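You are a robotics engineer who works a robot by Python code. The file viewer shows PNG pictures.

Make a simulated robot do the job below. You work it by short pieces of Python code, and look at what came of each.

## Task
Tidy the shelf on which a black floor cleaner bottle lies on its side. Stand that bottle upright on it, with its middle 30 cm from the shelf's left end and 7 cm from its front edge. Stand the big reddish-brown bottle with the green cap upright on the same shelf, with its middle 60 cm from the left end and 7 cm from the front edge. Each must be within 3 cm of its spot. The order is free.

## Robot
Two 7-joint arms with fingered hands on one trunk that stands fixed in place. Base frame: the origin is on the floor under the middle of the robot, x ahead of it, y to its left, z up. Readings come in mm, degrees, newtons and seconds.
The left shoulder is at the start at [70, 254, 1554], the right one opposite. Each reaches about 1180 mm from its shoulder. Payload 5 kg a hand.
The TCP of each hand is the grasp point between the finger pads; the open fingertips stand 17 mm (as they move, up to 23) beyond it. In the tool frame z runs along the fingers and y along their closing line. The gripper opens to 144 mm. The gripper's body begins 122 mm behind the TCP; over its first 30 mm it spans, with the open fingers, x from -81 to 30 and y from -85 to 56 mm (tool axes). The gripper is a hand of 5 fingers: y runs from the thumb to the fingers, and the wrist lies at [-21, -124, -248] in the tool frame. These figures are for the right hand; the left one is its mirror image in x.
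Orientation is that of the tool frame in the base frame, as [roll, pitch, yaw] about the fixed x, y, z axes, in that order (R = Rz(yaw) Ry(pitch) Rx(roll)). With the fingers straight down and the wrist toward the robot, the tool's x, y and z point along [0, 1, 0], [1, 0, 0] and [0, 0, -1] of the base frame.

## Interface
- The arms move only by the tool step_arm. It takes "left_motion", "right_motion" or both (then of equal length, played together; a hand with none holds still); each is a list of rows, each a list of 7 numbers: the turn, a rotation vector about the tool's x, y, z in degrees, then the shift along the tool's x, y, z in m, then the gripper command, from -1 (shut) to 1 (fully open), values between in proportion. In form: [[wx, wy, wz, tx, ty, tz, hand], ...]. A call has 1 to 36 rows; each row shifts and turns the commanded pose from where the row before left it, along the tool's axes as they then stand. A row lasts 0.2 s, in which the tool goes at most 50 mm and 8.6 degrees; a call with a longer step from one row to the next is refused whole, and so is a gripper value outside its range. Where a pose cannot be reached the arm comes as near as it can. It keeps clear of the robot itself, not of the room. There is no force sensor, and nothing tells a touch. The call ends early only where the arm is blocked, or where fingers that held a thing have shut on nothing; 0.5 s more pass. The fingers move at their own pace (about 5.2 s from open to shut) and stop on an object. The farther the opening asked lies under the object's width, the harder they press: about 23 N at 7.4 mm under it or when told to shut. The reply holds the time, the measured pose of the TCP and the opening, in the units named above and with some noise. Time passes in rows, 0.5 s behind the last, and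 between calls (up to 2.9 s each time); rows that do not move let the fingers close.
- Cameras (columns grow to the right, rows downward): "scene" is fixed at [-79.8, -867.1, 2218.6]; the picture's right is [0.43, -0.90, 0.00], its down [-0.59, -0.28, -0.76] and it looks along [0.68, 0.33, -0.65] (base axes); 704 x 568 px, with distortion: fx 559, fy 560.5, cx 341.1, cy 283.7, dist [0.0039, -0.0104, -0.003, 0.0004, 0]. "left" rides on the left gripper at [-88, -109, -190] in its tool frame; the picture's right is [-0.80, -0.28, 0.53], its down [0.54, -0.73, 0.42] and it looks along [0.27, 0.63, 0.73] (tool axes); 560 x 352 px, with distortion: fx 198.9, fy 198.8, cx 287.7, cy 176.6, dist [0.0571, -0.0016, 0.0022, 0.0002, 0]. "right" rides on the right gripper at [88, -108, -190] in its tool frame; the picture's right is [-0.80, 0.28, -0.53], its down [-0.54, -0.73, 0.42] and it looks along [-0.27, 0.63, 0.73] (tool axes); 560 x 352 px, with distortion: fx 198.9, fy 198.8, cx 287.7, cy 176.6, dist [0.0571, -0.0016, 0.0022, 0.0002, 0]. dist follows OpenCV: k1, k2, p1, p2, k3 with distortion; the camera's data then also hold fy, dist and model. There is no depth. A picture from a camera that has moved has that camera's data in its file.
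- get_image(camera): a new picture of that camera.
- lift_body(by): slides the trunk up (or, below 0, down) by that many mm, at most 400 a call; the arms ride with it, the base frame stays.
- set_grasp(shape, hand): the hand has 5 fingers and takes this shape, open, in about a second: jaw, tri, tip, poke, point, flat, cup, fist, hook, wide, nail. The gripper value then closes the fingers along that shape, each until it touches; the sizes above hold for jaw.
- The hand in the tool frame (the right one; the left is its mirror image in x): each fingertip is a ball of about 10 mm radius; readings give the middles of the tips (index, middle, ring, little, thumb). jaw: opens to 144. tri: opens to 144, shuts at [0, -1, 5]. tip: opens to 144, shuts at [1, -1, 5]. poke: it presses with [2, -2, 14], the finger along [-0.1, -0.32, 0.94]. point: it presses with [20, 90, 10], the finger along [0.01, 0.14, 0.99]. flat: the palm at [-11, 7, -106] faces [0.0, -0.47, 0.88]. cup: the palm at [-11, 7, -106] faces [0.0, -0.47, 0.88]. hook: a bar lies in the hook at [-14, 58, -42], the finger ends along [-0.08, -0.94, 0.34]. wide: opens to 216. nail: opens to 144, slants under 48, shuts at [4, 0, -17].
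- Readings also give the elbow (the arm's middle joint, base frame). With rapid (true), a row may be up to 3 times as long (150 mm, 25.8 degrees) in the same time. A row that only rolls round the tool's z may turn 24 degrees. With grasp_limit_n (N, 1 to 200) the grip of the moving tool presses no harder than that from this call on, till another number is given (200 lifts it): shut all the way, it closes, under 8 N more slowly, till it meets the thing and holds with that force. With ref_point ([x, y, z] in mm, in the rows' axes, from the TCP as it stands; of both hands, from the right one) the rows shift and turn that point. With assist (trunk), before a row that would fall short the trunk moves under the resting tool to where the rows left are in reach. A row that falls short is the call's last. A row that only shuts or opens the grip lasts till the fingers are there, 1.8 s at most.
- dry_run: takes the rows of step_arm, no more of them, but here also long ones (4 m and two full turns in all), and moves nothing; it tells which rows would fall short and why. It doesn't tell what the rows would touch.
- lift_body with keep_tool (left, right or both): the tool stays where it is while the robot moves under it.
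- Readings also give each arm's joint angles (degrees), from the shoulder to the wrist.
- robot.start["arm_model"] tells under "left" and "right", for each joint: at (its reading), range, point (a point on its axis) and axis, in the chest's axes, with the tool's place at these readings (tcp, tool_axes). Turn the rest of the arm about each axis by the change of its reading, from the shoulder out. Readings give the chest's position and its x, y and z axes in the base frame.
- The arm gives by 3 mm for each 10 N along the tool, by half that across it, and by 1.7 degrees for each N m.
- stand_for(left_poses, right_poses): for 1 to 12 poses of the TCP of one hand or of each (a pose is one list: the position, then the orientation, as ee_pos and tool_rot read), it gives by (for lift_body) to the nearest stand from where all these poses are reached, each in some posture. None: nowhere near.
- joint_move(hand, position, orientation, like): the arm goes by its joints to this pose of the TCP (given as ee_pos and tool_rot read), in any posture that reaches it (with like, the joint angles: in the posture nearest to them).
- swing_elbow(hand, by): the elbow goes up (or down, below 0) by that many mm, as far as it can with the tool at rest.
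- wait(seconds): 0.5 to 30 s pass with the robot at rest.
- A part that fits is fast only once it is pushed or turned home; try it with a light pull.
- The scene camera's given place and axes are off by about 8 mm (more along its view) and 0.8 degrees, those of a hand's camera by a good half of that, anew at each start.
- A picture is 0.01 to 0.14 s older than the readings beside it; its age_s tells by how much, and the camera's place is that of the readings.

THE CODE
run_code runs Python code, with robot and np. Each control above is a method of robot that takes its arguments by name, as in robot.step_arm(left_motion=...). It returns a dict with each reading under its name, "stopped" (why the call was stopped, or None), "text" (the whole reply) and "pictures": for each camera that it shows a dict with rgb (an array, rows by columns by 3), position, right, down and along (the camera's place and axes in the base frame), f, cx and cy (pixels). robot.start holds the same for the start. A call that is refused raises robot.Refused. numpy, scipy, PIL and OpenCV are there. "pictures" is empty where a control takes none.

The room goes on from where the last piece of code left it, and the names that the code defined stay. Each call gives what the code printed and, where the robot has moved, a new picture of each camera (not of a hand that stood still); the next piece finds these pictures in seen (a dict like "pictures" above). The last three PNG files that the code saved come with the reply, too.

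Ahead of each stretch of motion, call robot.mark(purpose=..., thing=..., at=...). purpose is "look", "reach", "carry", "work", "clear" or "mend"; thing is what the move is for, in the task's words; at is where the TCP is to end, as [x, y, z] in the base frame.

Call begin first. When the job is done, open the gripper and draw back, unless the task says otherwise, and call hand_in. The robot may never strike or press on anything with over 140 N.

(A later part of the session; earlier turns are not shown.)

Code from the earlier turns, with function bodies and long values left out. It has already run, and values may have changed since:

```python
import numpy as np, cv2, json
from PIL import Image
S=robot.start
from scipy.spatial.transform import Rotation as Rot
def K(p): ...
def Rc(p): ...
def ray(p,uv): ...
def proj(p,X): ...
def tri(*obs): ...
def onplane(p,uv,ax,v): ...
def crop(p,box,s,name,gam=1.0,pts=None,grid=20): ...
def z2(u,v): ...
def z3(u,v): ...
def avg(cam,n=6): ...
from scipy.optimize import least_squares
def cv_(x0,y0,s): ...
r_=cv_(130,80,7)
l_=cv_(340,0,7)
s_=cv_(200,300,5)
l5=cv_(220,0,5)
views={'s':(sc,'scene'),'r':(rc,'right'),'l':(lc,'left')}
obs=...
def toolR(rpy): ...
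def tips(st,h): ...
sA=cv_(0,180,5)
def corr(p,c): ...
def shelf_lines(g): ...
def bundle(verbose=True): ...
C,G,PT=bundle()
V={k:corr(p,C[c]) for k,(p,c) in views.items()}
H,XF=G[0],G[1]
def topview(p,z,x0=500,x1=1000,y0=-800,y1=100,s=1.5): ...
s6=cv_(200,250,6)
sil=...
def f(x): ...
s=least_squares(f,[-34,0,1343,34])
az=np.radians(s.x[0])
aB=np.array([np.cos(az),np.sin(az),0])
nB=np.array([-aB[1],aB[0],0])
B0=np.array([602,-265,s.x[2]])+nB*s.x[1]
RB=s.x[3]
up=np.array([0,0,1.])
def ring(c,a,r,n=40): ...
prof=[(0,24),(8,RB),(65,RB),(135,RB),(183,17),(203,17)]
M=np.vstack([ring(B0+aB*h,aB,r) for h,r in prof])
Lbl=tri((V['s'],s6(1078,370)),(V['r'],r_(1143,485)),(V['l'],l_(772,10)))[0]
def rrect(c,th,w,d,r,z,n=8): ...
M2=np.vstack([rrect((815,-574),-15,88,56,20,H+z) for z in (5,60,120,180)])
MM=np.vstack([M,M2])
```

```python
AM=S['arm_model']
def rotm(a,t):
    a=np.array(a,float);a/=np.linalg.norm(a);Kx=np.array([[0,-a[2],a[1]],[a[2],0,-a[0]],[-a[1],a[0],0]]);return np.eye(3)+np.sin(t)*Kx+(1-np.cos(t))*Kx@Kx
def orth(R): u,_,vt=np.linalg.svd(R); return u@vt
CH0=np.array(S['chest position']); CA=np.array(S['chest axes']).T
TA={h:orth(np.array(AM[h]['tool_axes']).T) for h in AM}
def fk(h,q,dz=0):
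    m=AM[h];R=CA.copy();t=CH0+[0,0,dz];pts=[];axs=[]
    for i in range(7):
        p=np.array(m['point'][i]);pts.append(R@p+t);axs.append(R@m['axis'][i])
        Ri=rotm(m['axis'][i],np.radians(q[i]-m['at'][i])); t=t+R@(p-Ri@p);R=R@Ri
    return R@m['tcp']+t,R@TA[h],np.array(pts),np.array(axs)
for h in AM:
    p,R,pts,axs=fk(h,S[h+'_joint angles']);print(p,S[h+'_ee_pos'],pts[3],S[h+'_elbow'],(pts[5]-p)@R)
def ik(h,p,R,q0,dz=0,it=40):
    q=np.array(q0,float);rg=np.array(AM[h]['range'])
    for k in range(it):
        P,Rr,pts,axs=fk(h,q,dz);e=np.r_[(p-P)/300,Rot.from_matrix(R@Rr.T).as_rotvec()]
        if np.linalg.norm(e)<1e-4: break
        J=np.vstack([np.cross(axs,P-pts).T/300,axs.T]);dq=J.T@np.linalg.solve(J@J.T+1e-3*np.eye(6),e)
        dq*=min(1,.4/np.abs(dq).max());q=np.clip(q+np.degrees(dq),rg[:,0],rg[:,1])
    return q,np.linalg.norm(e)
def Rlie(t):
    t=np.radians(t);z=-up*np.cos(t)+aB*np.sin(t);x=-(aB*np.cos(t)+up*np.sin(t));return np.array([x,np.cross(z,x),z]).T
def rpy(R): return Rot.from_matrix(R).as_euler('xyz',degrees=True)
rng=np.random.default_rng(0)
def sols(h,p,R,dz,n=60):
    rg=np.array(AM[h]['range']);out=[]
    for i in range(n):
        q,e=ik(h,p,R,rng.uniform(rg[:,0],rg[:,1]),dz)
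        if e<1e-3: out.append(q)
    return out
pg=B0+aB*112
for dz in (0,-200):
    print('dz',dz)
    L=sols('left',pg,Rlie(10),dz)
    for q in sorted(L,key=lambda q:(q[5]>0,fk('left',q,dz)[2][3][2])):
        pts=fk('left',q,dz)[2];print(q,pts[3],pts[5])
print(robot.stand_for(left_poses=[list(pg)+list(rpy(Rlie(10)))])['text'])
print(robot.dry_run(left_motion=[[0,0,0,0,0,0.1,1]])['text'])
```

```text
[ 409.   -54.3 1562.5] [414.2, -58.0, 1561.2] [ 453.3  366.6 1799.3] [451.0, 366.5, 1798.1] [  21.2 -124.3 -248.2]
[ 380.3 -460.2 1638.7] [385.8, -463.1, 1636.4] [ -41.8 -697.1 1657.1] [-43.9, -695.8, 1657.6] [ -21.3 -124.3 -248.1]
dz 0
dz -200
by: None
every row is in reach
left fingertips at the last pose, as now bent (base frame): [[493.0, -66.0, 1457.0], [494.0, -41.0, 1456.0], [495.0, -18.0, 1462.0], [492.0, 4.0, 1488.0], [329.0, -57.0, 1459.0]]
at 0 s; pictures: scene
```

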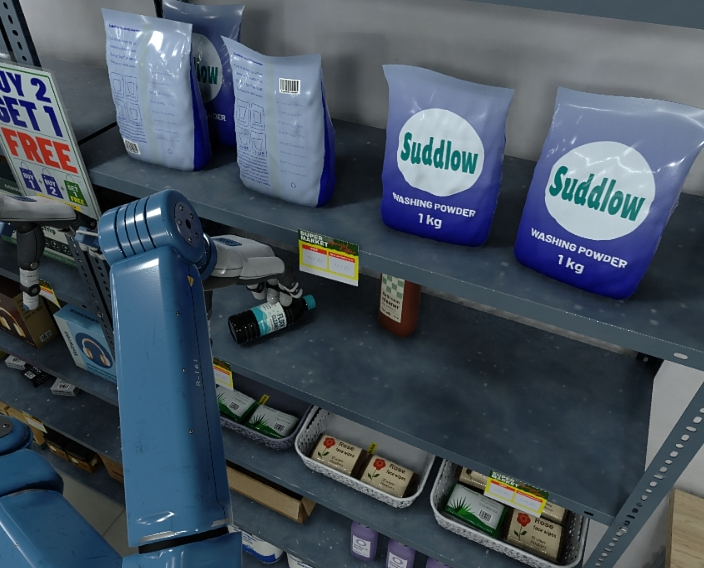

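```python
def seg(a,b,n): return np.linspace(a,b,n)
poly=[(-94,16),(-94,-184),(-20,-184),(56,-150),(103,-80),(103,16)]
HAND=np.array([[x,*p] for x in (-82,-53,-24,5,34) for a,b in zip(poly[1:-1],poly[2:]) for p in seg(a,b,6) if not(x<-60 and p[1]>-15)]+[[x,*p] for x in (-15,15) for p in seg(poly[0],poly[1],10)])
sph=np.array([[np.cos(a)*np.cos(b),np.sin(a)*np.cos(b),np.sin(b)] for a in np.linspace(0,6.28,9)[:-1] for b in np.linspace(-1.57,1.57,5)])
CAM=np.array([88,-108,-190])+32*sph
def armpts(q,p,R,dz=0):
    P,Rr,pts,axs=fk('right',q,dz); W=p+R@[-21,-124,-248]; E=pts[3]
    wr=np.vstack([ring(W+axs[5]*s,axs[5],45,20) for s in (-52,0,52)]+[ring(W-axs[6]*s,axs[6],45,16) for s in (-55,-80)])
    fa=np.vstack([ring(W-axs[4]*s,axs[4],60,16) for s in np.linspace(50,434,12)])
    return dict(hand=HAND@R.T+p,cam=CAM@R.T+p,wrist=wr,fore=fa)
BOX={'shelf':([546,-1121,1280],[950,52,H]),'upper':([546,-1121,1682],[950,52,1712]),'tag':([542,-595,1635],[547,-483,1725]),'sign':([535,-35,1600],[545,180,1895]),'postL':([542,10,0],[590,110,2200]),'postR':([542,-1125,0],[590,-1080,2200]),'lhand':([270,-180,1545],[520,30,1860])}
def boxd(P,b):
    lo,hi=np.array(b[0]),np.array(b[1]);d=np.maximum(lo-P,P-hi);return (np.linalg.norm(np.maximum(d,0),axis=1)+np.minimum(d.max(1),0)).min()
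def check(path,q0,every=1,dz=0):
    q=np.array(q0,float)
    for i,(p,R,*g) in enumerate(path):
        q,e=ik('right',p+[-5,3,2],R,q,dz);A=armpts(q,p,R,dz)
        if i%every==0 or i==len(path)-1:
            D=sorted((boxd(P,b),a,n) for a,P in A.items() for n,b in BOX.items())[:3]
            print(i,p.round(),q.round(),'E',fk('right',q,dz)[2][3].round(),'' if e<1e-3 else 'FAIL',[(int(d),a,n) for d,a,n in D])
    return q
A=armpts(S['right_joint angles'],np.array(S['right_ee_pos']),toolR(S['right_tool_rot']))
crop(V['s'],(40,160,340,400),5,'a.png',.7,pts=proj(V['s'],np.vstack(list(A.values()))))
from scipy.spatial.transform import Slerp
def bez(P,u):
    P=[np.array(p,float) for p in P]
    while len(P)>1: P=[a*(1-u)+b*u for a,b in zip(P[:-1],P[1:])]
    return P[0]
def ease(n):
    v=np.minimum(1,np.minimum(np.arange(1,n+1),np.arange(n,0,-1))/min(3,(n+1)/2)); return np.cumsum(v)/v.sum()
def sl(R0,R1,u): return R0@Rot.from_rotvec(Rot.from_matrix(R0.T@R1).as_rotvec()*u).as_matrix()
def curve(P,R0,R1,n,g0=1,g1=1): return [(bez(P,u),sl(R0,R1,u),g0+(g1-g0)*(i+1)/n) for i,u in enumerate(ease(n))]
def Rz(d): return Rot.from_euler('z',d,degrees=True).as_matrix()
def Rup(azm,t):
    a=Rz(azm)@[1,0,0];t=np.radians(t);z=a*np.cos(t)+up*np.sin(t);x=-up*np.cos(t)+a*np.sin(t);return np.array([x,np.cross(z,x),z]).T
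p0,R0=np.array(S['right_ee_pos']),toolR(S['right_tool_rot'])
hB=82; pg=B0+aB*hB+up*2; Rg=Rlie(6)
pp=pg-115*aB+35*up; Rp=Rlie(16)
path1=curve([p0,[400,-340,1440],pp],R0,Rp,14)
q=check(path1,S['right_joint angles'])
path2=curve([pp,pg-50*aB+8*up,pg],Rp,Rg,8); q=check(path2,q)
TB=np.array([616.7,-247,H]); RB1=Rup(5,6)
path3=curve([pg,pg+[-15,10,45],TB+up*(hB+20)],Rg,RB1,16); q=check(path3,q)
pc=TB+up*hB-85*RB1[:,2]*[1,1,0]
q=check(curve([TB+up*hB,pc],RB1,RB1,4),q)
Rb=Rup(-15,-8); pb=np.array([815,-574,H+130])
q=check(curve([pc,[520,-500,1440],pb-130*Rb[:,2],pb],RB1,Rb,12),q)
q=check(curve([pb,[617,-547,H+130],[510,-520,H+140]],Rb,Rb,6),q)
```

```text
89. -722. 1577.] FAIL [(57, 'hand', 'lhand'), (65, 'hand', 'upper'), (81, 'cam', 'lhand')]
8 [ 476. -312. 1435.] [ 57.  86. -31. 144.  87. -74.  21.] E [ 130. -719. 1550.] FAIL [(40, 'hand', 'lhand'), (73, 'cam', 'lhand'), (73, 'hand', 'upper')]
9 [ 497. -295. 1418.] [ 56.  80. -33. 144.  83. -75.  18.] E [ 169. -711. 1522.] FAIL [(26, 'hand', 'lhand'), (66, 'cam', 'lhand'), (77, 'hand', 'upper')]
10 [ 521. -279. 1404.] [ 56.  75. -35. 143.  80. -77.  13.] E [ 205. -699. 1496.]  [(13, 'hand', 'lhand'), (59, 'cam', 'lhand'), (72, 'hand', 'shelf')]
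11 [ 547. -262. 1391.] [ 56.  70. -37. 140.  77. -77.   8.] E [ 237. -685. 1474.]  [(12, 'hand', 'lhand'), (53, 'wrist', 'upper'), (54, 'cam', 'lhand')]
12 [ 565. -252. 1383.] [ 56.  67. -39. 137.  76. -78.   4.] E [ 257. -674. 1461.]  [(15, 'hand', 'lhand'), (38, 'wrist', 'upper'), (49, 'hand', 'shelf')]
13 [ 575. -247. 1380.] [ 57.  65. -40. 136.  75. -78.   2.] E [ 266. -668. 1455.]  [(17, 'hand', 'lhand'), (31, 'wrist', 'upper'), (45, 'hand', 'shelf')]
0 [ 581. -251. 1377.] [ 56.  65. -40. 135.  76. -77.   1.] E [ 265. -669. 1455.]  [(22, 'hand', 'lhand'), (25, 'wrist', 'upper'), (43, 'hand', 'shelf')]
1 [ 592. -258. 1371.] [ 55.  65. -40. 132.  77. -76.  -1.] E [ 263. -669. 1453.]  [(17, 'wrist', 'upper'), (36, 'hand', 'lhand'), (38, 'hand', 'shelf')]
2 [ 609. -270. 1364.] [ 55.  65. -40. 129.  79. -75.  -4.] E [ 262. -669. 1450.]  [(18, 'wrist', 'upper'), (31, 'hand', 'shelf'), (51, 'fore', 'tag')]
3 [ 626. -280. 1358.] [ 54.  65. -40. 125.  80. -74.  -7.] E [ 263. -668. 1448.]  [(25, 'hand', 'shelf'), (26, 'wrist', 'upper'), (39, 'fore', 'tag')]
4 [ 641. -291. 1352.] [ 54.  64. -40. 122.  82. -74. -10.] E [ 266. -666. 1445.]  [(21, 'hand', 'shelf'), (30, 'fore', 'tag'), (33, 'wrist', 'upper')]
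5 [ 656. -301. 1348.] [ 54.  64. -40. 118.  84. -74. -12.] E [ 271. -663. 1442.]  [(18, 'hand', 'shelf'), (20, 'fore', 'tag'), (40, 'wrist', 'upper')]
6 [ 666. -307. 1346.] [ 54.  63. -40. 116.  85. -74. -14.] E [ 274. -660. 1440.]  [(16, 'hand', 'shelf'), (19, 'fore', 'tag'), (40, 'wrist', 'upper')]
7 [ 670. -310. 1345.] [ 55.  63. -40. 114.  86. -75. -15.] E [ 276. -659. 1439.]  [(15, 'hand', 'shelf'), (21, 'fore', 'tag'), (40, 'wrist', 'upper')]
0 [ 670. -310. 1347.] [ 54.  64. -40. 116.  85. -73. -16.] E [ 271. -662. 1441.]  [(17, 'fore', 'tag'), (18, 'hand', 'shelf'), (41, 'wrist', 'upper')]
1 [ 668. -308. 1351.] [ 53.  65. -39. 119.  83. -70. -17.] E [ 260. -668. 1443.]  [(15, 'fore', 'tag'), (19, 'hand', 'shelf'), (42, 'wrist', 'tag')]
2 [ 666. -306. 1357.] [ 51.  67. -38. 123.  80. -66. -19.] E [ 243. -677. 1448.]  [(21, 'hand', 'shelf'), (26, 'fore', 'tag'), (27, 'wrist', 'tag')]
3 [ 663. -304. 1363.] [ 49.  70. -38. 126.  76. -61. -20.] E [ 225. -685. 1454.]  [(24, 'hand', 'shelf'), (33, 'wrist', 'tag'), (40, 'fore', 'tag')]
4 [ 660. -301. 1369.] [ 46.  72. -37. 130.  72. -56. -22.] E [ 207. -693. 1461.]  [(27, 'hand', 'shelf'), (51, 'wrist', 'upper'), (52, 'wrist', 'tag')]
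5 [ 657. -297. 1374.] [ 44.  75. -36. 133.  67. -50. -23.] E [ 188. -700. 1470.]  [(30, 'hand', 'shelf'), (67, 'wrist', 'upper'), (75, 'wrist', 'tag')]
6 [ 653. -294. 1379.] [ 40.  78. -36. 136.  61. -44. -23.] E [ 170. -706. 1479.]  [(35, 'hand', 'shelf'), (81, 'hand', 'lhand'), (88, 'wrist', 'upper')]
7 [ 650. -289. 1384.] [ 37.  80. -36. 138.  53. -38. -22.] E [ 153. -711. 1490.]  [(39, 'hand', 'shelf'), (74, 'hand', 'lhand'), (111, 'wrist', 'upper')]
8 [ 646. -285. 1389.] [ 33.  82. -35. 140.  43. -32. -19.] E [ 139. -714. 1499.]  [(45, 'hand', 'shelf'), (65, 'hand', 'lhand'), (123, 'cam', 'shelf')]
9 [ 641. -279. 1393.] [ 28.  84. -34. 142.  30. -26. -13.] E [ 127. -717. 1507.]  [(51, 'hand', 'shelf'), (56, 'hand', 'lhand'), (115, 'cam', 'shelf')]
10 [ 637. -274. 1397.] [ 22.  85. -32. 143.  14. -22.  -4.] E [ 118. -718. 1512.]  [(43, 'hand', 'lhand'), (57, 'hand', 'shelf'), (106, 'cam', 'shelf')]
11 [ 632. -268. 1401.] [ 14.  86. -27. 143.  -6. -19.   7.] E [ 112. -719. 1513.]  [(38, 'hand', 'lhand'), (64, 'hand', 'shelf'), (96, 'cam', 'shelf')]
12 [ 627. -261. 1405.] [  5.  85. -22. 143. -27. -18.  19.] E [ 107. -719. 1506.]  [(42, 'hand', 'lhand'), (66, 'hand', 'shelf'), (87, 'cam', 'shelf')]
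13 [ 622. -254. 1408.] [ -4.  83. -15. 143. -46. -16.  28.] E [  99. -717. 1486.]  [(51, 'hand', 'lhand'), (68, 'hand', 'shelf'), (77, 'cam', 'shelf')]
14 [ 619. -250. 1410.] [ -9.  80. -11. 142. -55. -14.  31.] E [  90. -713. 1459.]  [(57, 'hand', 'lhand'), (64, 'hand', 'shelf'), (70, 'cam', 'shelf')]
15 [ 617. -247. 1411.] [-11.  77.  -8. 142. -59. -12.  32.] E [  82. -708. 1438.]  [(60, 'hand', 'lhand'), (61, 'hand', 'shelf'), (67, 'cam', 'shelf')]
0 [ 603. -248. 1391.] [-19.  73.  -3. 142. -65. -10.  33.] E [  59. -701. 1413.]  [(42, 'hand', 'shelf'), (78, 'hand', 'lhand'), (81, 'cam', 'shelf')]
1 [ 575. -251. 1391.] [-31.  71.   7. 144. -68.  -8.  35.] E [  25. -698. 1410.] FAIL [(45, 'hand', 'shelf'), (75, 'hand', 'lhand'), (109, 'cam', 'shelf')]
2 [ 547. -253. 1391.] [-40.  66.  16. 144. -71.  -4.  35.] E [ -21. -685. 1392.] FAIL [(48, 'hand', 'shelf'), (74, 'hand', 'lhand'), (137, 'cam', 'shelf')]
3 [ 532. -254. 1391.] [-43.  62.  19. 144. -72.  -1.  35.] E [ -48. -672. 1377.] FAIL [(49, 'hand', 'shelf'), (74, 'hand', 'lhand'), (151, 'cam', 'shelf')]
0 [ 532. -278. 1396.] [-43.  56.  24. 144. -71.   7.  35.] E [ -78. -649. 1349.] FAIL [(54, 'hand', 'shelf'), (69, 'hand', 'lhand'), (154, 'cam', 'shelf')]
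1 [ 534. -322. 1405.] [-43.  50.  32. 144. -67.  16.  36.] E [-104. -624. 1324.] FAIL [(63, 'hand', 'shelf'), (72, 'hand', 'lhand'), (156, 'cam', 'shelf')]
2 [ 545. -379. 1417.] [-43.  48.  40. 142. -62.  22.  37.] E [-111. -618. 1319.]  [(74, 'hand', 'shelf'), (107, 'hand', 'lhand'), (152, 'cam', 'shelf')]
3 [ 565. -425. 1427.] [-42.  50.  44. 138. -60.  25.  39.] E [-101. -628. 1327.]  [(83, 'hand', 'shelf'), (140, 'cam', 'shelf'), (146, 'hand', 'lhand')]
4 [ 591. -463. 1434.] [-41.  54.  46. 133. -59.  25.  41.] E [ -81. -645. 1343.]  [(91, 'hand', 'shelf'), (123, 'cam', 'shelf'), (164, 'hand', 'upper')]
5 [ 622. -494. 1440.] [-40.  58.  45. 129. -59.  23.  43.] E [ -55. -665. 1365.]  [(97, 'hand', 'shelf'), (102, 'cam', 'shelf'), (136, 'hand', 'tag')]
6 [ 658. -518. 1444.] [-38.  64.  43. 124. -58.  21.  46.] E [ -25. -683. 1391.]  [(77, 'cam', 'shelf'), (101, 'hand', 'shelf'), (108, 'hand', 'tag')]
7 [ 697. -537. 1446.] [-36.  69.  39. 119. -57.  18.  47.] E [   8. -700. 1421.]  [(52, 'cam', 'shelf'), (95, 'hand', 'tag'), (102, 'hand', 'shelf')]
8 [ 737. -552. 1446.] [-32.  76.  33. 114. -55.  14.  48.] E [  44. -712. 1455.]  [(41, 'cam', 'shelf'), (91, 'hand', 'tag'), (97, 'wrist', 'tag')]
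9 [ 777. -564. 1444.] [-21.  82.  19. 110. -47.  10.  44.] E [  82. -718. 1492.]  [(36, 'cam', 'shelf'), (81, 'wrist', 'tag'), (98, 'hand', 'tag')]
10 [ 802. -571. 1441.] [  4.  85.  -7. 106. -40.   7.  39.] E [ 108. -719. 1514.]  [(37, 'cam', 'shelf'), (82, 'wrist', 'tag'), (96, 'hand', 'shelf')]
11 [ 815. -574. 1439.] [ 21.  85. -24. 105. -45.   7.  44.] E [ 120. -718. 1513.]  [(37, 'cam', 'shelf'), (80, 'wrist', 'tag'), (94, 'hand', 'shelf')]
0 [ 783. -570. 1439.] [ 34.  92. -42. 109.  28.   5. -24.] E [  94. -722. 1563.]  [(37, 'cam', 'shelf'), (77, 'wrist', 'tag'), (94, 'hand', 'shelf')]
1 [ 722. -560. 1440.] [ 58.  99. -69. 118.  60.   6. -56.] E [  39. -720. 1587.]  [(52, 'cam', 'shelf'), (88, 'hand', 'tag'), (94, 'hand', 'shelf')]
2 [ 640. -547. 1442.] [ 67. 109. -80. 128.  68.   8. -65.] E [ -38. -707. 1606.]  [(95, 'hand', 'tag'), (96, 'hand', 'shelf'), (116, 'cam', 'shelf')]
3 [ 569. -534. 1445.] [ 66. 119. -83. 135.  67.  12. -65.] E [-104. -681. 1636.]  [(99, 'hand', 'shelf'), (116, 'hand', 'tag'), (145, 'hand', 'upper')]
4 [ 528. -524. 1448.] [ 64. 124. -83. 140.  66.  15. -64.] E [-140. -659. 1659.]  [(102, 'hand', 'shelf'), (119, 'hand', 'tag'), (148, 'hand', 'upper')]
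5 [ 510. -520. 1449.] [ 63. 127. -84. 141.  64.  17. -64.] E [-156. -647. 1672.]  [(104, 'hand', 'shelf'), (121, 'hand', 'tag'), (149, 'hand', 'upper')]
at 0 s; pictures: a.png
```

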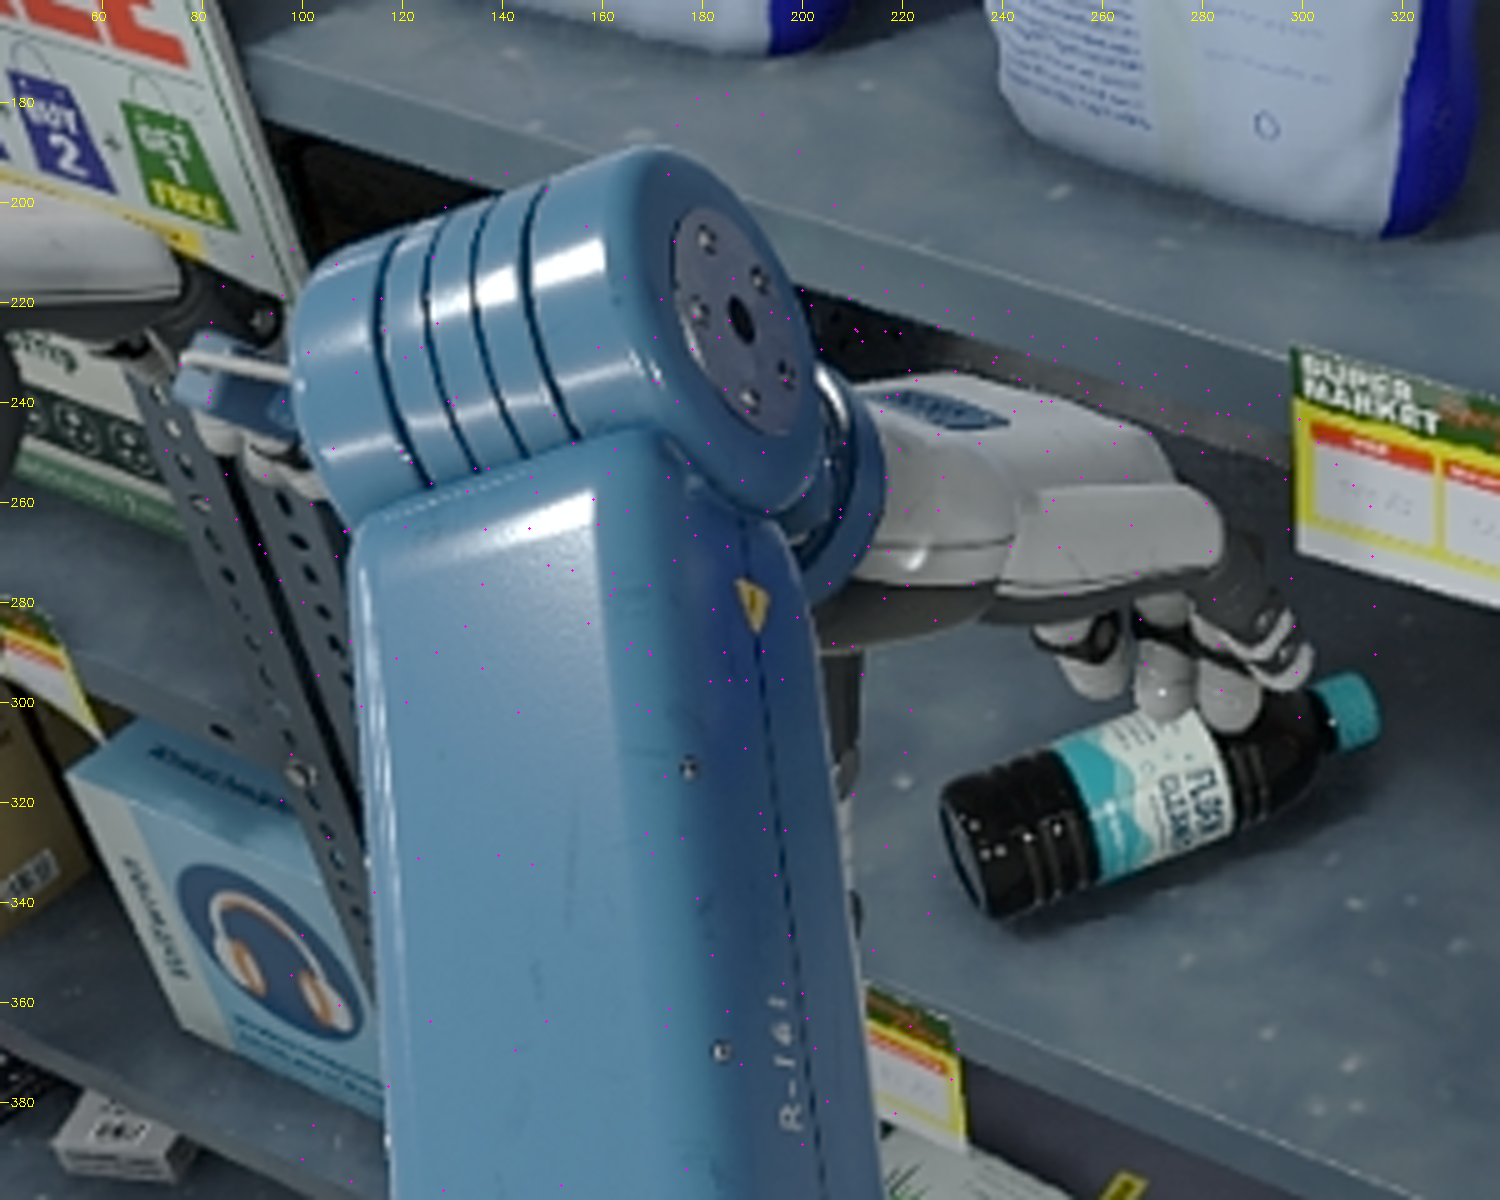

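```python
def check(path,q0,every=1,dz=0,fr=None):
    q=np.array(q0,float)
    for i,(p,R,*g) in enumerate(path):
        q,e=ik('right',p+[-5,3,2],R,q,dz);A=armpts(q,p,R,dz)
        if i%every==0 or i==len(path)-1:
            D=sorted((boxd(P,b),a,n) for a,P in A.items() for n,b in BOX.items())[:2]
            print(i,p.astype(int),q.astype(int),'Ez',int(fk('right',q,dz)[2][3][2]),'' if e<1e-3 else 'FAIL',' '.join(f'{a}-{n}:{int(d)}' for d,a,n in D))
    return q
BOX['lhand']=([300,-95,1545],[520,30,1860]); BOX['lcam']=([270,-180,1715],[340,-100,1790])
def rows(path,p,R):
    out=[]
    for P,Q,g in path:
        out.append([*np.degrees(Rot.from_matrix(R.T@Q).as_rotvec()),*(R.T@(P-p)/1000),float(g)]);p,R=P,Q
    return [[float(x) for x in r] for r in out]
gw=lambda w: w/72-1
hB=82; TL=8; pg=B0+aB*hB+up*1; Rg=Rlie(TL)
pp=pg-100*aB+16*up; Rp=Rlie(12)
path1=curve([p0,[400,-490,1470],[470,-340,1375],pp],R0,Rp,16,1,gw(112))
q=check(path1,S['right_joint angles'])
path2=curve([pp,pg-50*aB+4*up,pg],Rp,Rg,7,gw(112),gw(104)); q=check(path2,q)
AZ=18
path3=[(bez([pg,pg+[-20,13,30],TB+up*(hB+25),TB+up*(hB+15)],u),Rz((AZ+33.5)*u**1.3)@Rlie(TL+90*u),-1) for u in ease(18)]
q=check(path3,q,2); RB1=path3[-1][1]
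pc=TB+up*hB-80*RB1[:,2]*[1,1,0]
q=check(curve([TB+up*hB,pc],RB1,RB1,4),q)
r=rows(path1+path2,p0,R0); print(np.abs(np.linalg.norm(np.array(r)[:,3:6],axis=1)).max())
d=robot.dry_run(right_motion=r); print(d['text'],d.keys())
print(robot.dry_run(right_motion=rows(path1[1::2]+path2[::2]+path3+[(pc,RB1,1)],p0,R0))['text'])
```

```text
0 [ 386 -464 1624] [ 62 109 -14 130 111 -87  32] Ez 1649  hand-tag:50 hand-upper:54
1 [ 389 -466 1601] [ 67 109 -22 132 110 -84  29] Ez 1639  hand-tag:44 hand-upper:48
2 [ 395 -464 1569] [ 71 111 -30 135 109 -79  24] Ez 1631  hand-tag:34 hand-upper:48
3 [ 402 -458 1539] [ 72 112 -36 137 108 -74  20] Ez 1627  hand-tag:25 hand-upper:55
4 [ 411 -448 1511] [ 72 112 -40 139 106 -70  17] Ez 1624  hand-tag:31 hand-upper:61
5 [ 421 -435 1485] [ 72 110 -43 141 103 -67  15] Ez 1621  hand-tag:34 hand-upper:63
6 [ 434 -419 1462] [ 70 108 -45 142 100 -64  14] Ez 1617  hand-tag:41 hand-upper:71
7 [ 447 -400 1441] [ 69 105 -47 143  97 -62  13] Ez 1610  hand-tag:59 hand-upper:82
8 [ 463 -381 1422] [ 67 101 -48 143  93 -61  13] Ez 1600  hand-tag:75 hand-upper:92
9 [ 480 -359 1406] [ 65  96 -48 142  89 -62  12] Ez 1584  hand-shelf:78 hand-tag:87
10 [ 498 -338 1392] [ 64  91 -49 142  86 -63  11] Ez 1565  hand-shelf:64 wrist-upper:93
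11 [ 518 -316 1380] [ 63  85 -49 140  83 -64  10] Ez 1544  hand-shelf:51 wrist-upper:76
12 [ 539 -294 1371] [ 63  79 -50 138  81 -66   7] Ez 1524  hand-shelf:41 wrist-upper:57
13 [ 562 -274 1364] [ 63  74 -51 135  80 -67   4] Ez 1505  hand-shelf:33 wrist-upper:39
14 [ 578 -261 1361] [ 64  71 -52 133  79 -68   1] Ez 1495  wrist-upper:28 hand-shelf:29
15 [ 587 -254 1359] [ 64  69 -52 132  79 -69   0] Ez 1490  wrist-upper:25 hand-shelf:27
0 [ 592 -258 1358] [ 64  69 -52 131  80 -68   0] Ez 1490  wrist-upper:24 hand-shelf:26
1 [ 603 -265 1355] [ 64  69 -52 129  81 -68  -2] Ez 1488  hand-shelf:23 wrist-upper:26
2 [ 620 -276 1351] [ 63  69 -52 125  82 -67  -5] Ez 1486  hand-shelf:20 wrist-upper:32
3 [ 637 -288 1348] [ 63  68 -53 122  84 -67  -8] Ez 1484  hand-shelf:17 fore-tag:29
4 [ 653 -299 1345] [ 63  67 -53 119  85 -67 -11] Ez 1482  hand-shelf:15 fore-tag:18
5 [ 664 -306 1344] [ 63  67 -53 116  86 -67 -13] Ez 1481  hand-shelf:14 fore-tag:14
6 [ 670 -310 1343] [ 63  67 -53 115  87 -67 -14] Ez 1480  hand-shelf:13 fore-tag:13
0 [ 669 -309 1345] [ 64  67 -53 117  85 -67 -13] Ez 1481  fore-tag:14 hand-shelf:14
2 [ 662 -303 1355] [ 63  69 -53 123  78 -65 -14] Ez 1486  hand-shelf:19 fore-tag:31
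4 [ 653 -294 1367] [ 63  71 -53 130  70 -61 -16] Ez 1492  hand-shelf:27 wrist-upper:32
6 [ 644 -284 1379] [ 60  74 -53 136  61 -55 -19] Ez 1497  hand-shelf:35 wrist-upper:64
8 [ 636 -273 1390] [ 57  78 -53 141  51 -45 -22] Ez 1506  hand-shelf:43 wrist-upper:106
10 [ 628 -263 1398] [ 52  83 -54 143  38 -32 -22] Ez 1519  hand-shelf:51 hand-lhand:98
12 [ 622 -255 1405] [ 44  87 -55 143  13 -17 -11] Ez 1534  hand-shelf:58 hand-lhand:82
14 [ 618 -249 1407] [ 34  89 -52 140 -74 -10  62] Ez 1539  hand-shelf:63 cam-shelf:72
16 [ 616 -247 1406] [  31   88  -55  134 -123  -21  101] Ez 1529  cam-shelf:40 hand-shelf:58
17 [ 616 -247 1406] [  31   88  -55  133 -127  -23  104] Ez 1524  cam-shelf:33 hand-shelf:56
0 [ 604 -251 1391] [  29   89  -56  133 -127  -26  101] Ez 1530  hand-shelf:43 cam-shelf:45
1 [ 579 -259 1391] [  27   93  -58  136 -125  -29   98] Ez 1557  hand-shelf:47 cam-shelf:70
2 [ 553 -267 1391] [  26   97  -60  138 -124  -33   96] Ez 1585  hand-shelf:50 cam-shelf:95
3 [ 541 -271 1391] [  26   99  -61  139 -124  -35   95] Ez 1598  hand-shelf:53 cam-shelf:108
0.032881365094266646
every row is in reach
right fingertips at the last pose, as now bent (base frame): [[707.0, -238.0, 1339.0], [729.0, -251.0, 1342.0], [748.0, -262.0, 1351.0], [761.0, -275.0, 1380.0], [624.0, -380.0, 1343.0]] dict_keys(['stopped', 'text', 'every row is in reach', 'right fingertips at the last pose, as now bent (base frame)', 'pictures'])
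every row is in reach
right fingertips at the last pose, as now bent (base frame): [[521.0, -192.0, 1385.0], [518.0, -192.0, 1410.0], [509.0, -194.0, 1432.0], [483.0, -206.0, 1450.0], [569.0, -349.0, 1394.0]]
at 0 s; pictures: scene
```

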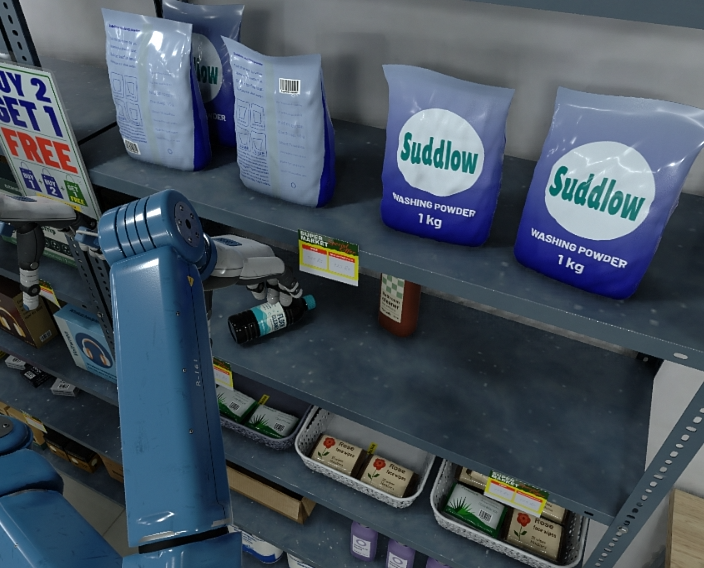

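```python
path1=curve([p0,[392,-495,1460],[495,-350,1372],pp],R0,Rp,15,1,gw(112))
q=check(path1,S['right_joint angles'],2)
CMD=[p0,R0]; ST=S
def show(r):
    print(r['stopped'],'t',r['clock'],'pos',r['right_ee_pos'],'rot',r['right_tool_rot'],'w',r['right_gripper_width'])
    print('q',r['right_joint angles'],'E',r['right_elbow'],'chest',r['chest position'],'tips',r['right_fingertips'])
def go(path,**kw):
    global ST
    r=robot.step_arm(right_motion=rows(path,*CMD),**kw); ST=r
    CMD[0],CMD[1]=path[-1][0],path[-1][1]; show(r)
    print('err',np.array(r['right_ee_pos'])-CMD[0],np.degrees(Rot.from_matrix(toolR(r['right_tool_rot'])@CMD[1].T).as_rotvec()))
    return r
robot.mark(purpose='reach',thing='black floor cleaner bottle',at=[float(x) for x in pg])
r=go(path1); print(r['text'])
```

```text
0 [ 386 -465 1623] [ 63 109 -15 131 111 -87  32] Ez 1648  hand-tag:50 hand-upper:54
2 [ 395 -466 1561] [ 72 112 -32 135 109 -78  23] Ez 1629  hand-tag:33 hand-upper:52
4 [ 415 -448 1498] [ 73 112 -43 139 104 -68  16] Ez 1621  hand-tag:33 hand-upper:63
6 [ 445 -416 1447] [ 70 107 -48 141  98 -62  13] Ez 1612  hand-tag:45 hand-upper:79
8 [ 482 -373 1408] [ 66  97 -50 141  90 -61  11] Ez 1588  hand-tag:75 hand-shelf:81
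10 [ 522 -325 1380] [ 64  86 -51 139  84 -63   9] Ez 1548  hand-shelf:51 wrist-upper:72
12 [ 565 -277 1363] [ 64  74 -52 135  80 -67   4] Ez 1508  hand-shelf:33 wrist-upper:38
14 [ 587 -254 1359] [ 65  69 -53 132  79 -68   0] Ez 1493  wrist-upper:25 hand-shelf:27
None t 4.2 pos [586.4, -255.9, 1361.9] rot [-180.0, 11.9, 146.4] w 112.0
q [64.6, 69.5, -52.3, 132.5, 79.8, -69.3, 0.6] E [251.7, -684.5, 1490.1] chest [6.5, -3.0, 1555.0] tips [[8.1, 64.8, 6.3], [-15.4, 65.6, 4.9], [-39.2, 66.8, 0.7], [-58.9, 62.8, -18.5], [-0.2, -67.6, 4.0]]
err [-0.7 -1.   2.1] [ 0.1  0.1 -0.1]
clock: 4.2
left_ee_pos: [414.0, -58.3, 1561.3]
left_tool_rot: [-179.9, -0.2, 90.0]
left_gripper_width: 143.6
left_shape: jaw
left_fingertips: [[-9.0, 81.3, 4.7], [15.6, 81.9, 5.8], [39.0, 83.2, 0.3], [60.5, 80.7, -25.1], [0.5, -83.0, 2.8]]
left_joint angles: [121.6, 17.7, -73.8, 130.7, -84.5, 104.4, -67.1]
left_elbow: [450.1, 364.9, 1802.4]
right_ee_pos: [586.4, -255.9, 1361.9]
right_tool_rot: [-180.0, 11.9, 146.4]
right_gripper_width: 112.0
right_shape: jaw
right_fingertips: [[8.1, 64.8, 6.3], [-15.4, 65.6, 4.9], [-39.2, 66.8, 0.7], [-58.9, 62.8, -18.5], [-0.2, -67.6, 4.0]]
right_joint angles: [64.6, 69.5, -52.3, 132.5, 79.8, -69.3, 0.6]
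right_elbow: [251.7, -684.5, 1490.1]
right joints allow a turn about the tool's z of: [120.0, -190.0]
trunk travel left (down, up): [-651.0, 289.0]
chest position: [6.5, -3.0, 1555.0]
chest axes: [[1.0, 0.0, -0.0043], [0.0, 1.0, 0.0018], [0.0043, -0.0018, 1.0]]
at 4 s; pictures: scene, right
```

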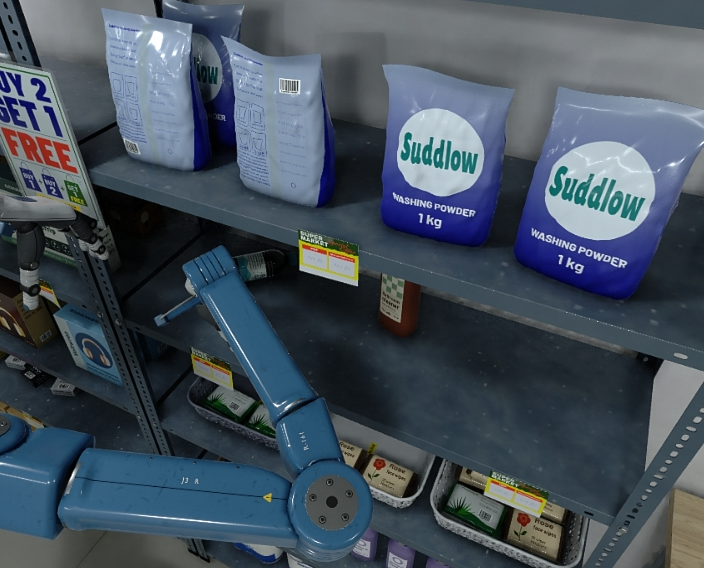

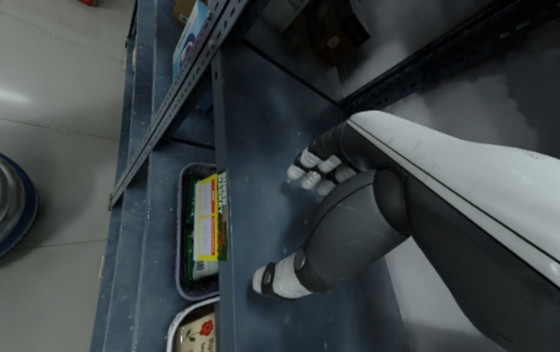

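```python
def botd(P,b0,a):
    d=P-b0;h=d@a;rr=np.linalg.norm(d-np.outer(h,a),axis=1);R=np.interp(h,[0,145,183,200],[34,34,17,17])
    e=np.c_[rr-R,np.maximum(-h,h-200)];return (np.linalg.norm(np.maximum(e,0),axis=1)+np.minimum(e.max(1),0))
for p,R,g in path1[8:]: print(p,botd(np.array(r['right_fingertips'])@R.T+p,B0,aB)-10)
pa=seen['scene']
ims=[robot.get_image(camera='scene') for i in range(2)]; print([i.get('clock') for i in ims])
s1=corr(avg('scene',3),C['scene']); l1=corr(avg('left',3),C['left']); r1=corr(avg('right',3),C['right'])
crop(pa,(140,190,400,370),5,'a.png',.6); crop(s1,(140,190,400,370),5,'b.png',.6); crop(l1,(200,0,560,250),4,'c.png',.6)
```

```text
[ 482.1 -373.9 1408.2] [ 70.7  76.5  86.8 107.8 194.5]
[ 502.1 -350.2 1393. ] [ 38.5  40.2  49.5  70.6 161.5]
[ 522.9 -325.9 1380.5] [ 16.1   6.2  14.8  37.2 128. ]
[ 544.2 -301.5 1370.9] [15.  -7.7 -8.7 14.2 94.4]
[ 565.7 -277.6 1364. ] [15.3 -4.6 -0.5 14.1 61.1]
[ 580.  -262.3 1360.9] [23.1 13.6 17.3 26.4 39.4]
[ 587.1 -254.9 1359.8] [29.9 23.4 27.1 34.6 28.8]
[None, None]
at 5 s; pictures: a.png, b.png, c.png
```

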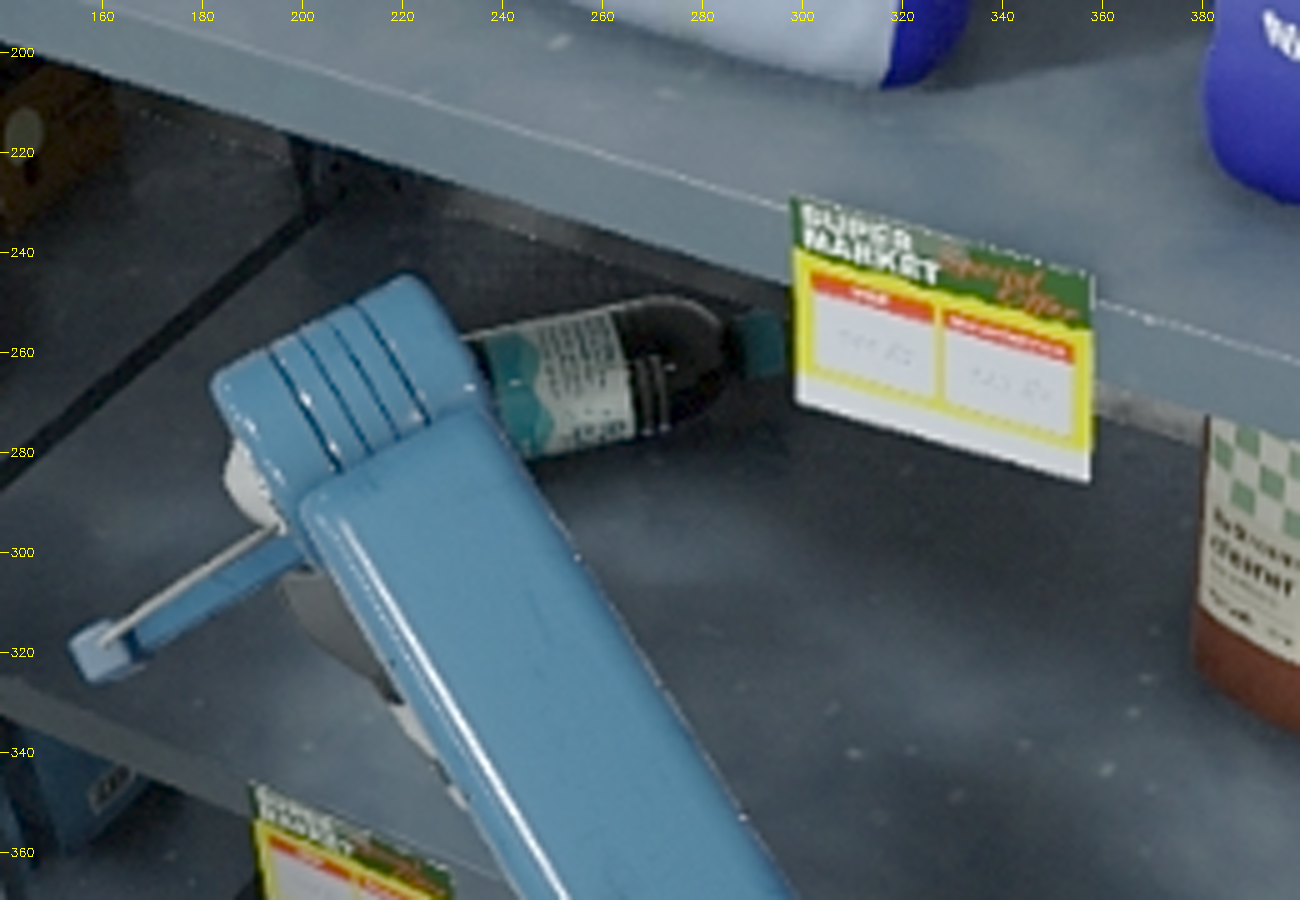

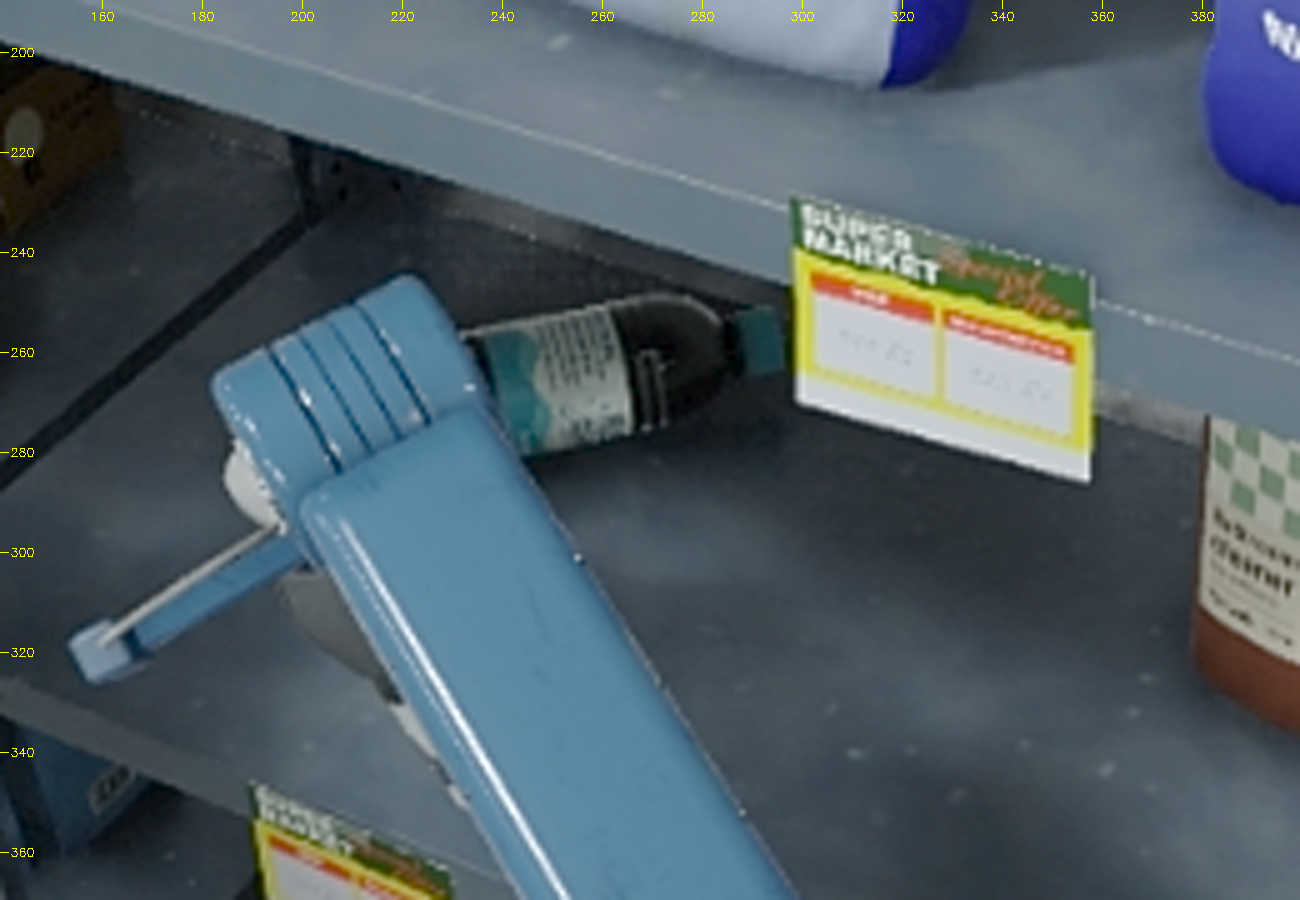

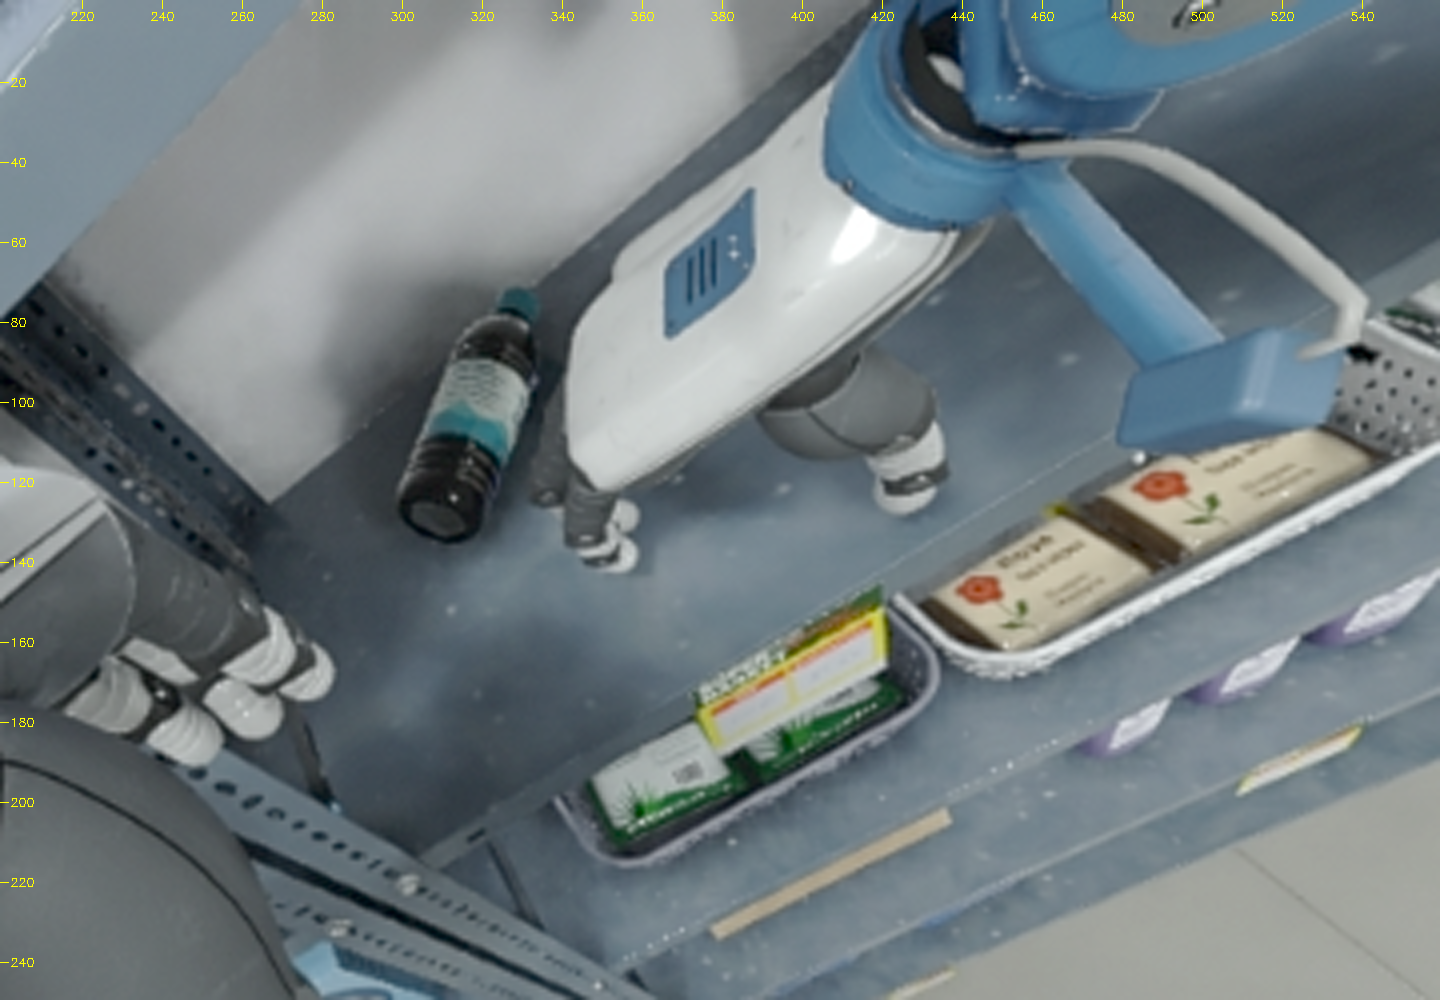

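```python
s2=corr(avg('scene',4),C['scene']); l2=corr(avg('left',4),C['left'])
print('change',np.abs(s2['rgb'][245:285,235:300].astype(int)-s1['rgb'][245:285,235:300]).mean(),np.abs(s2['rgb'][270:340,375:425].astype(int)-s1['rgb'][270:340,375:425]).mean())
sC=cv_(140,190,5); lC=cv_(200,0,4)
cap=tri((s2,sC(760,341)),(l2,lC(518,305))); print(cap)
bt=onplane(l2,lC(437,520),2,B0[2]); print(bt)
cp=cap[0].copy(); cp[2]=B0[2]; a2=(cp-bt)/np.linalg.norm(cp-bt); print(np.linalg.norm(cp-bt),np.degrees(np.arctan2(a2[1],a2[0])))
prof=[(0,24),(8,RB),(55,RB),(125,RB),(183,17),(200,17)]
def bmodel(b,a): return np.vstack([ring(b+a*h,a,r) for h,r in prof])
M=bmodel(bt,a2)
crop(s2,(200,220,320,300),10,'a.png',.6,pts=proj(s2,M)); crop(l2,(270,55,380,160),10,'b.png',.6,pts=proj(l2,np.vstack([M,tips(ST,'right')])))
crop(r1,(180,20,440,352),4,'c.png',.6,pts=proj(r1,np.array(list(PT.values()))))
```

```text
change 0.48730769230769233 0.48114285714285715
(array([ 884.5, -252.6, 1349.2]), array([1.2, 1.2]))
[ 753.3 -114.7 1342.8]
190.31613388683712 -46.448318718685705
at 5 s; pictures: a.png, b.png, c.png
```

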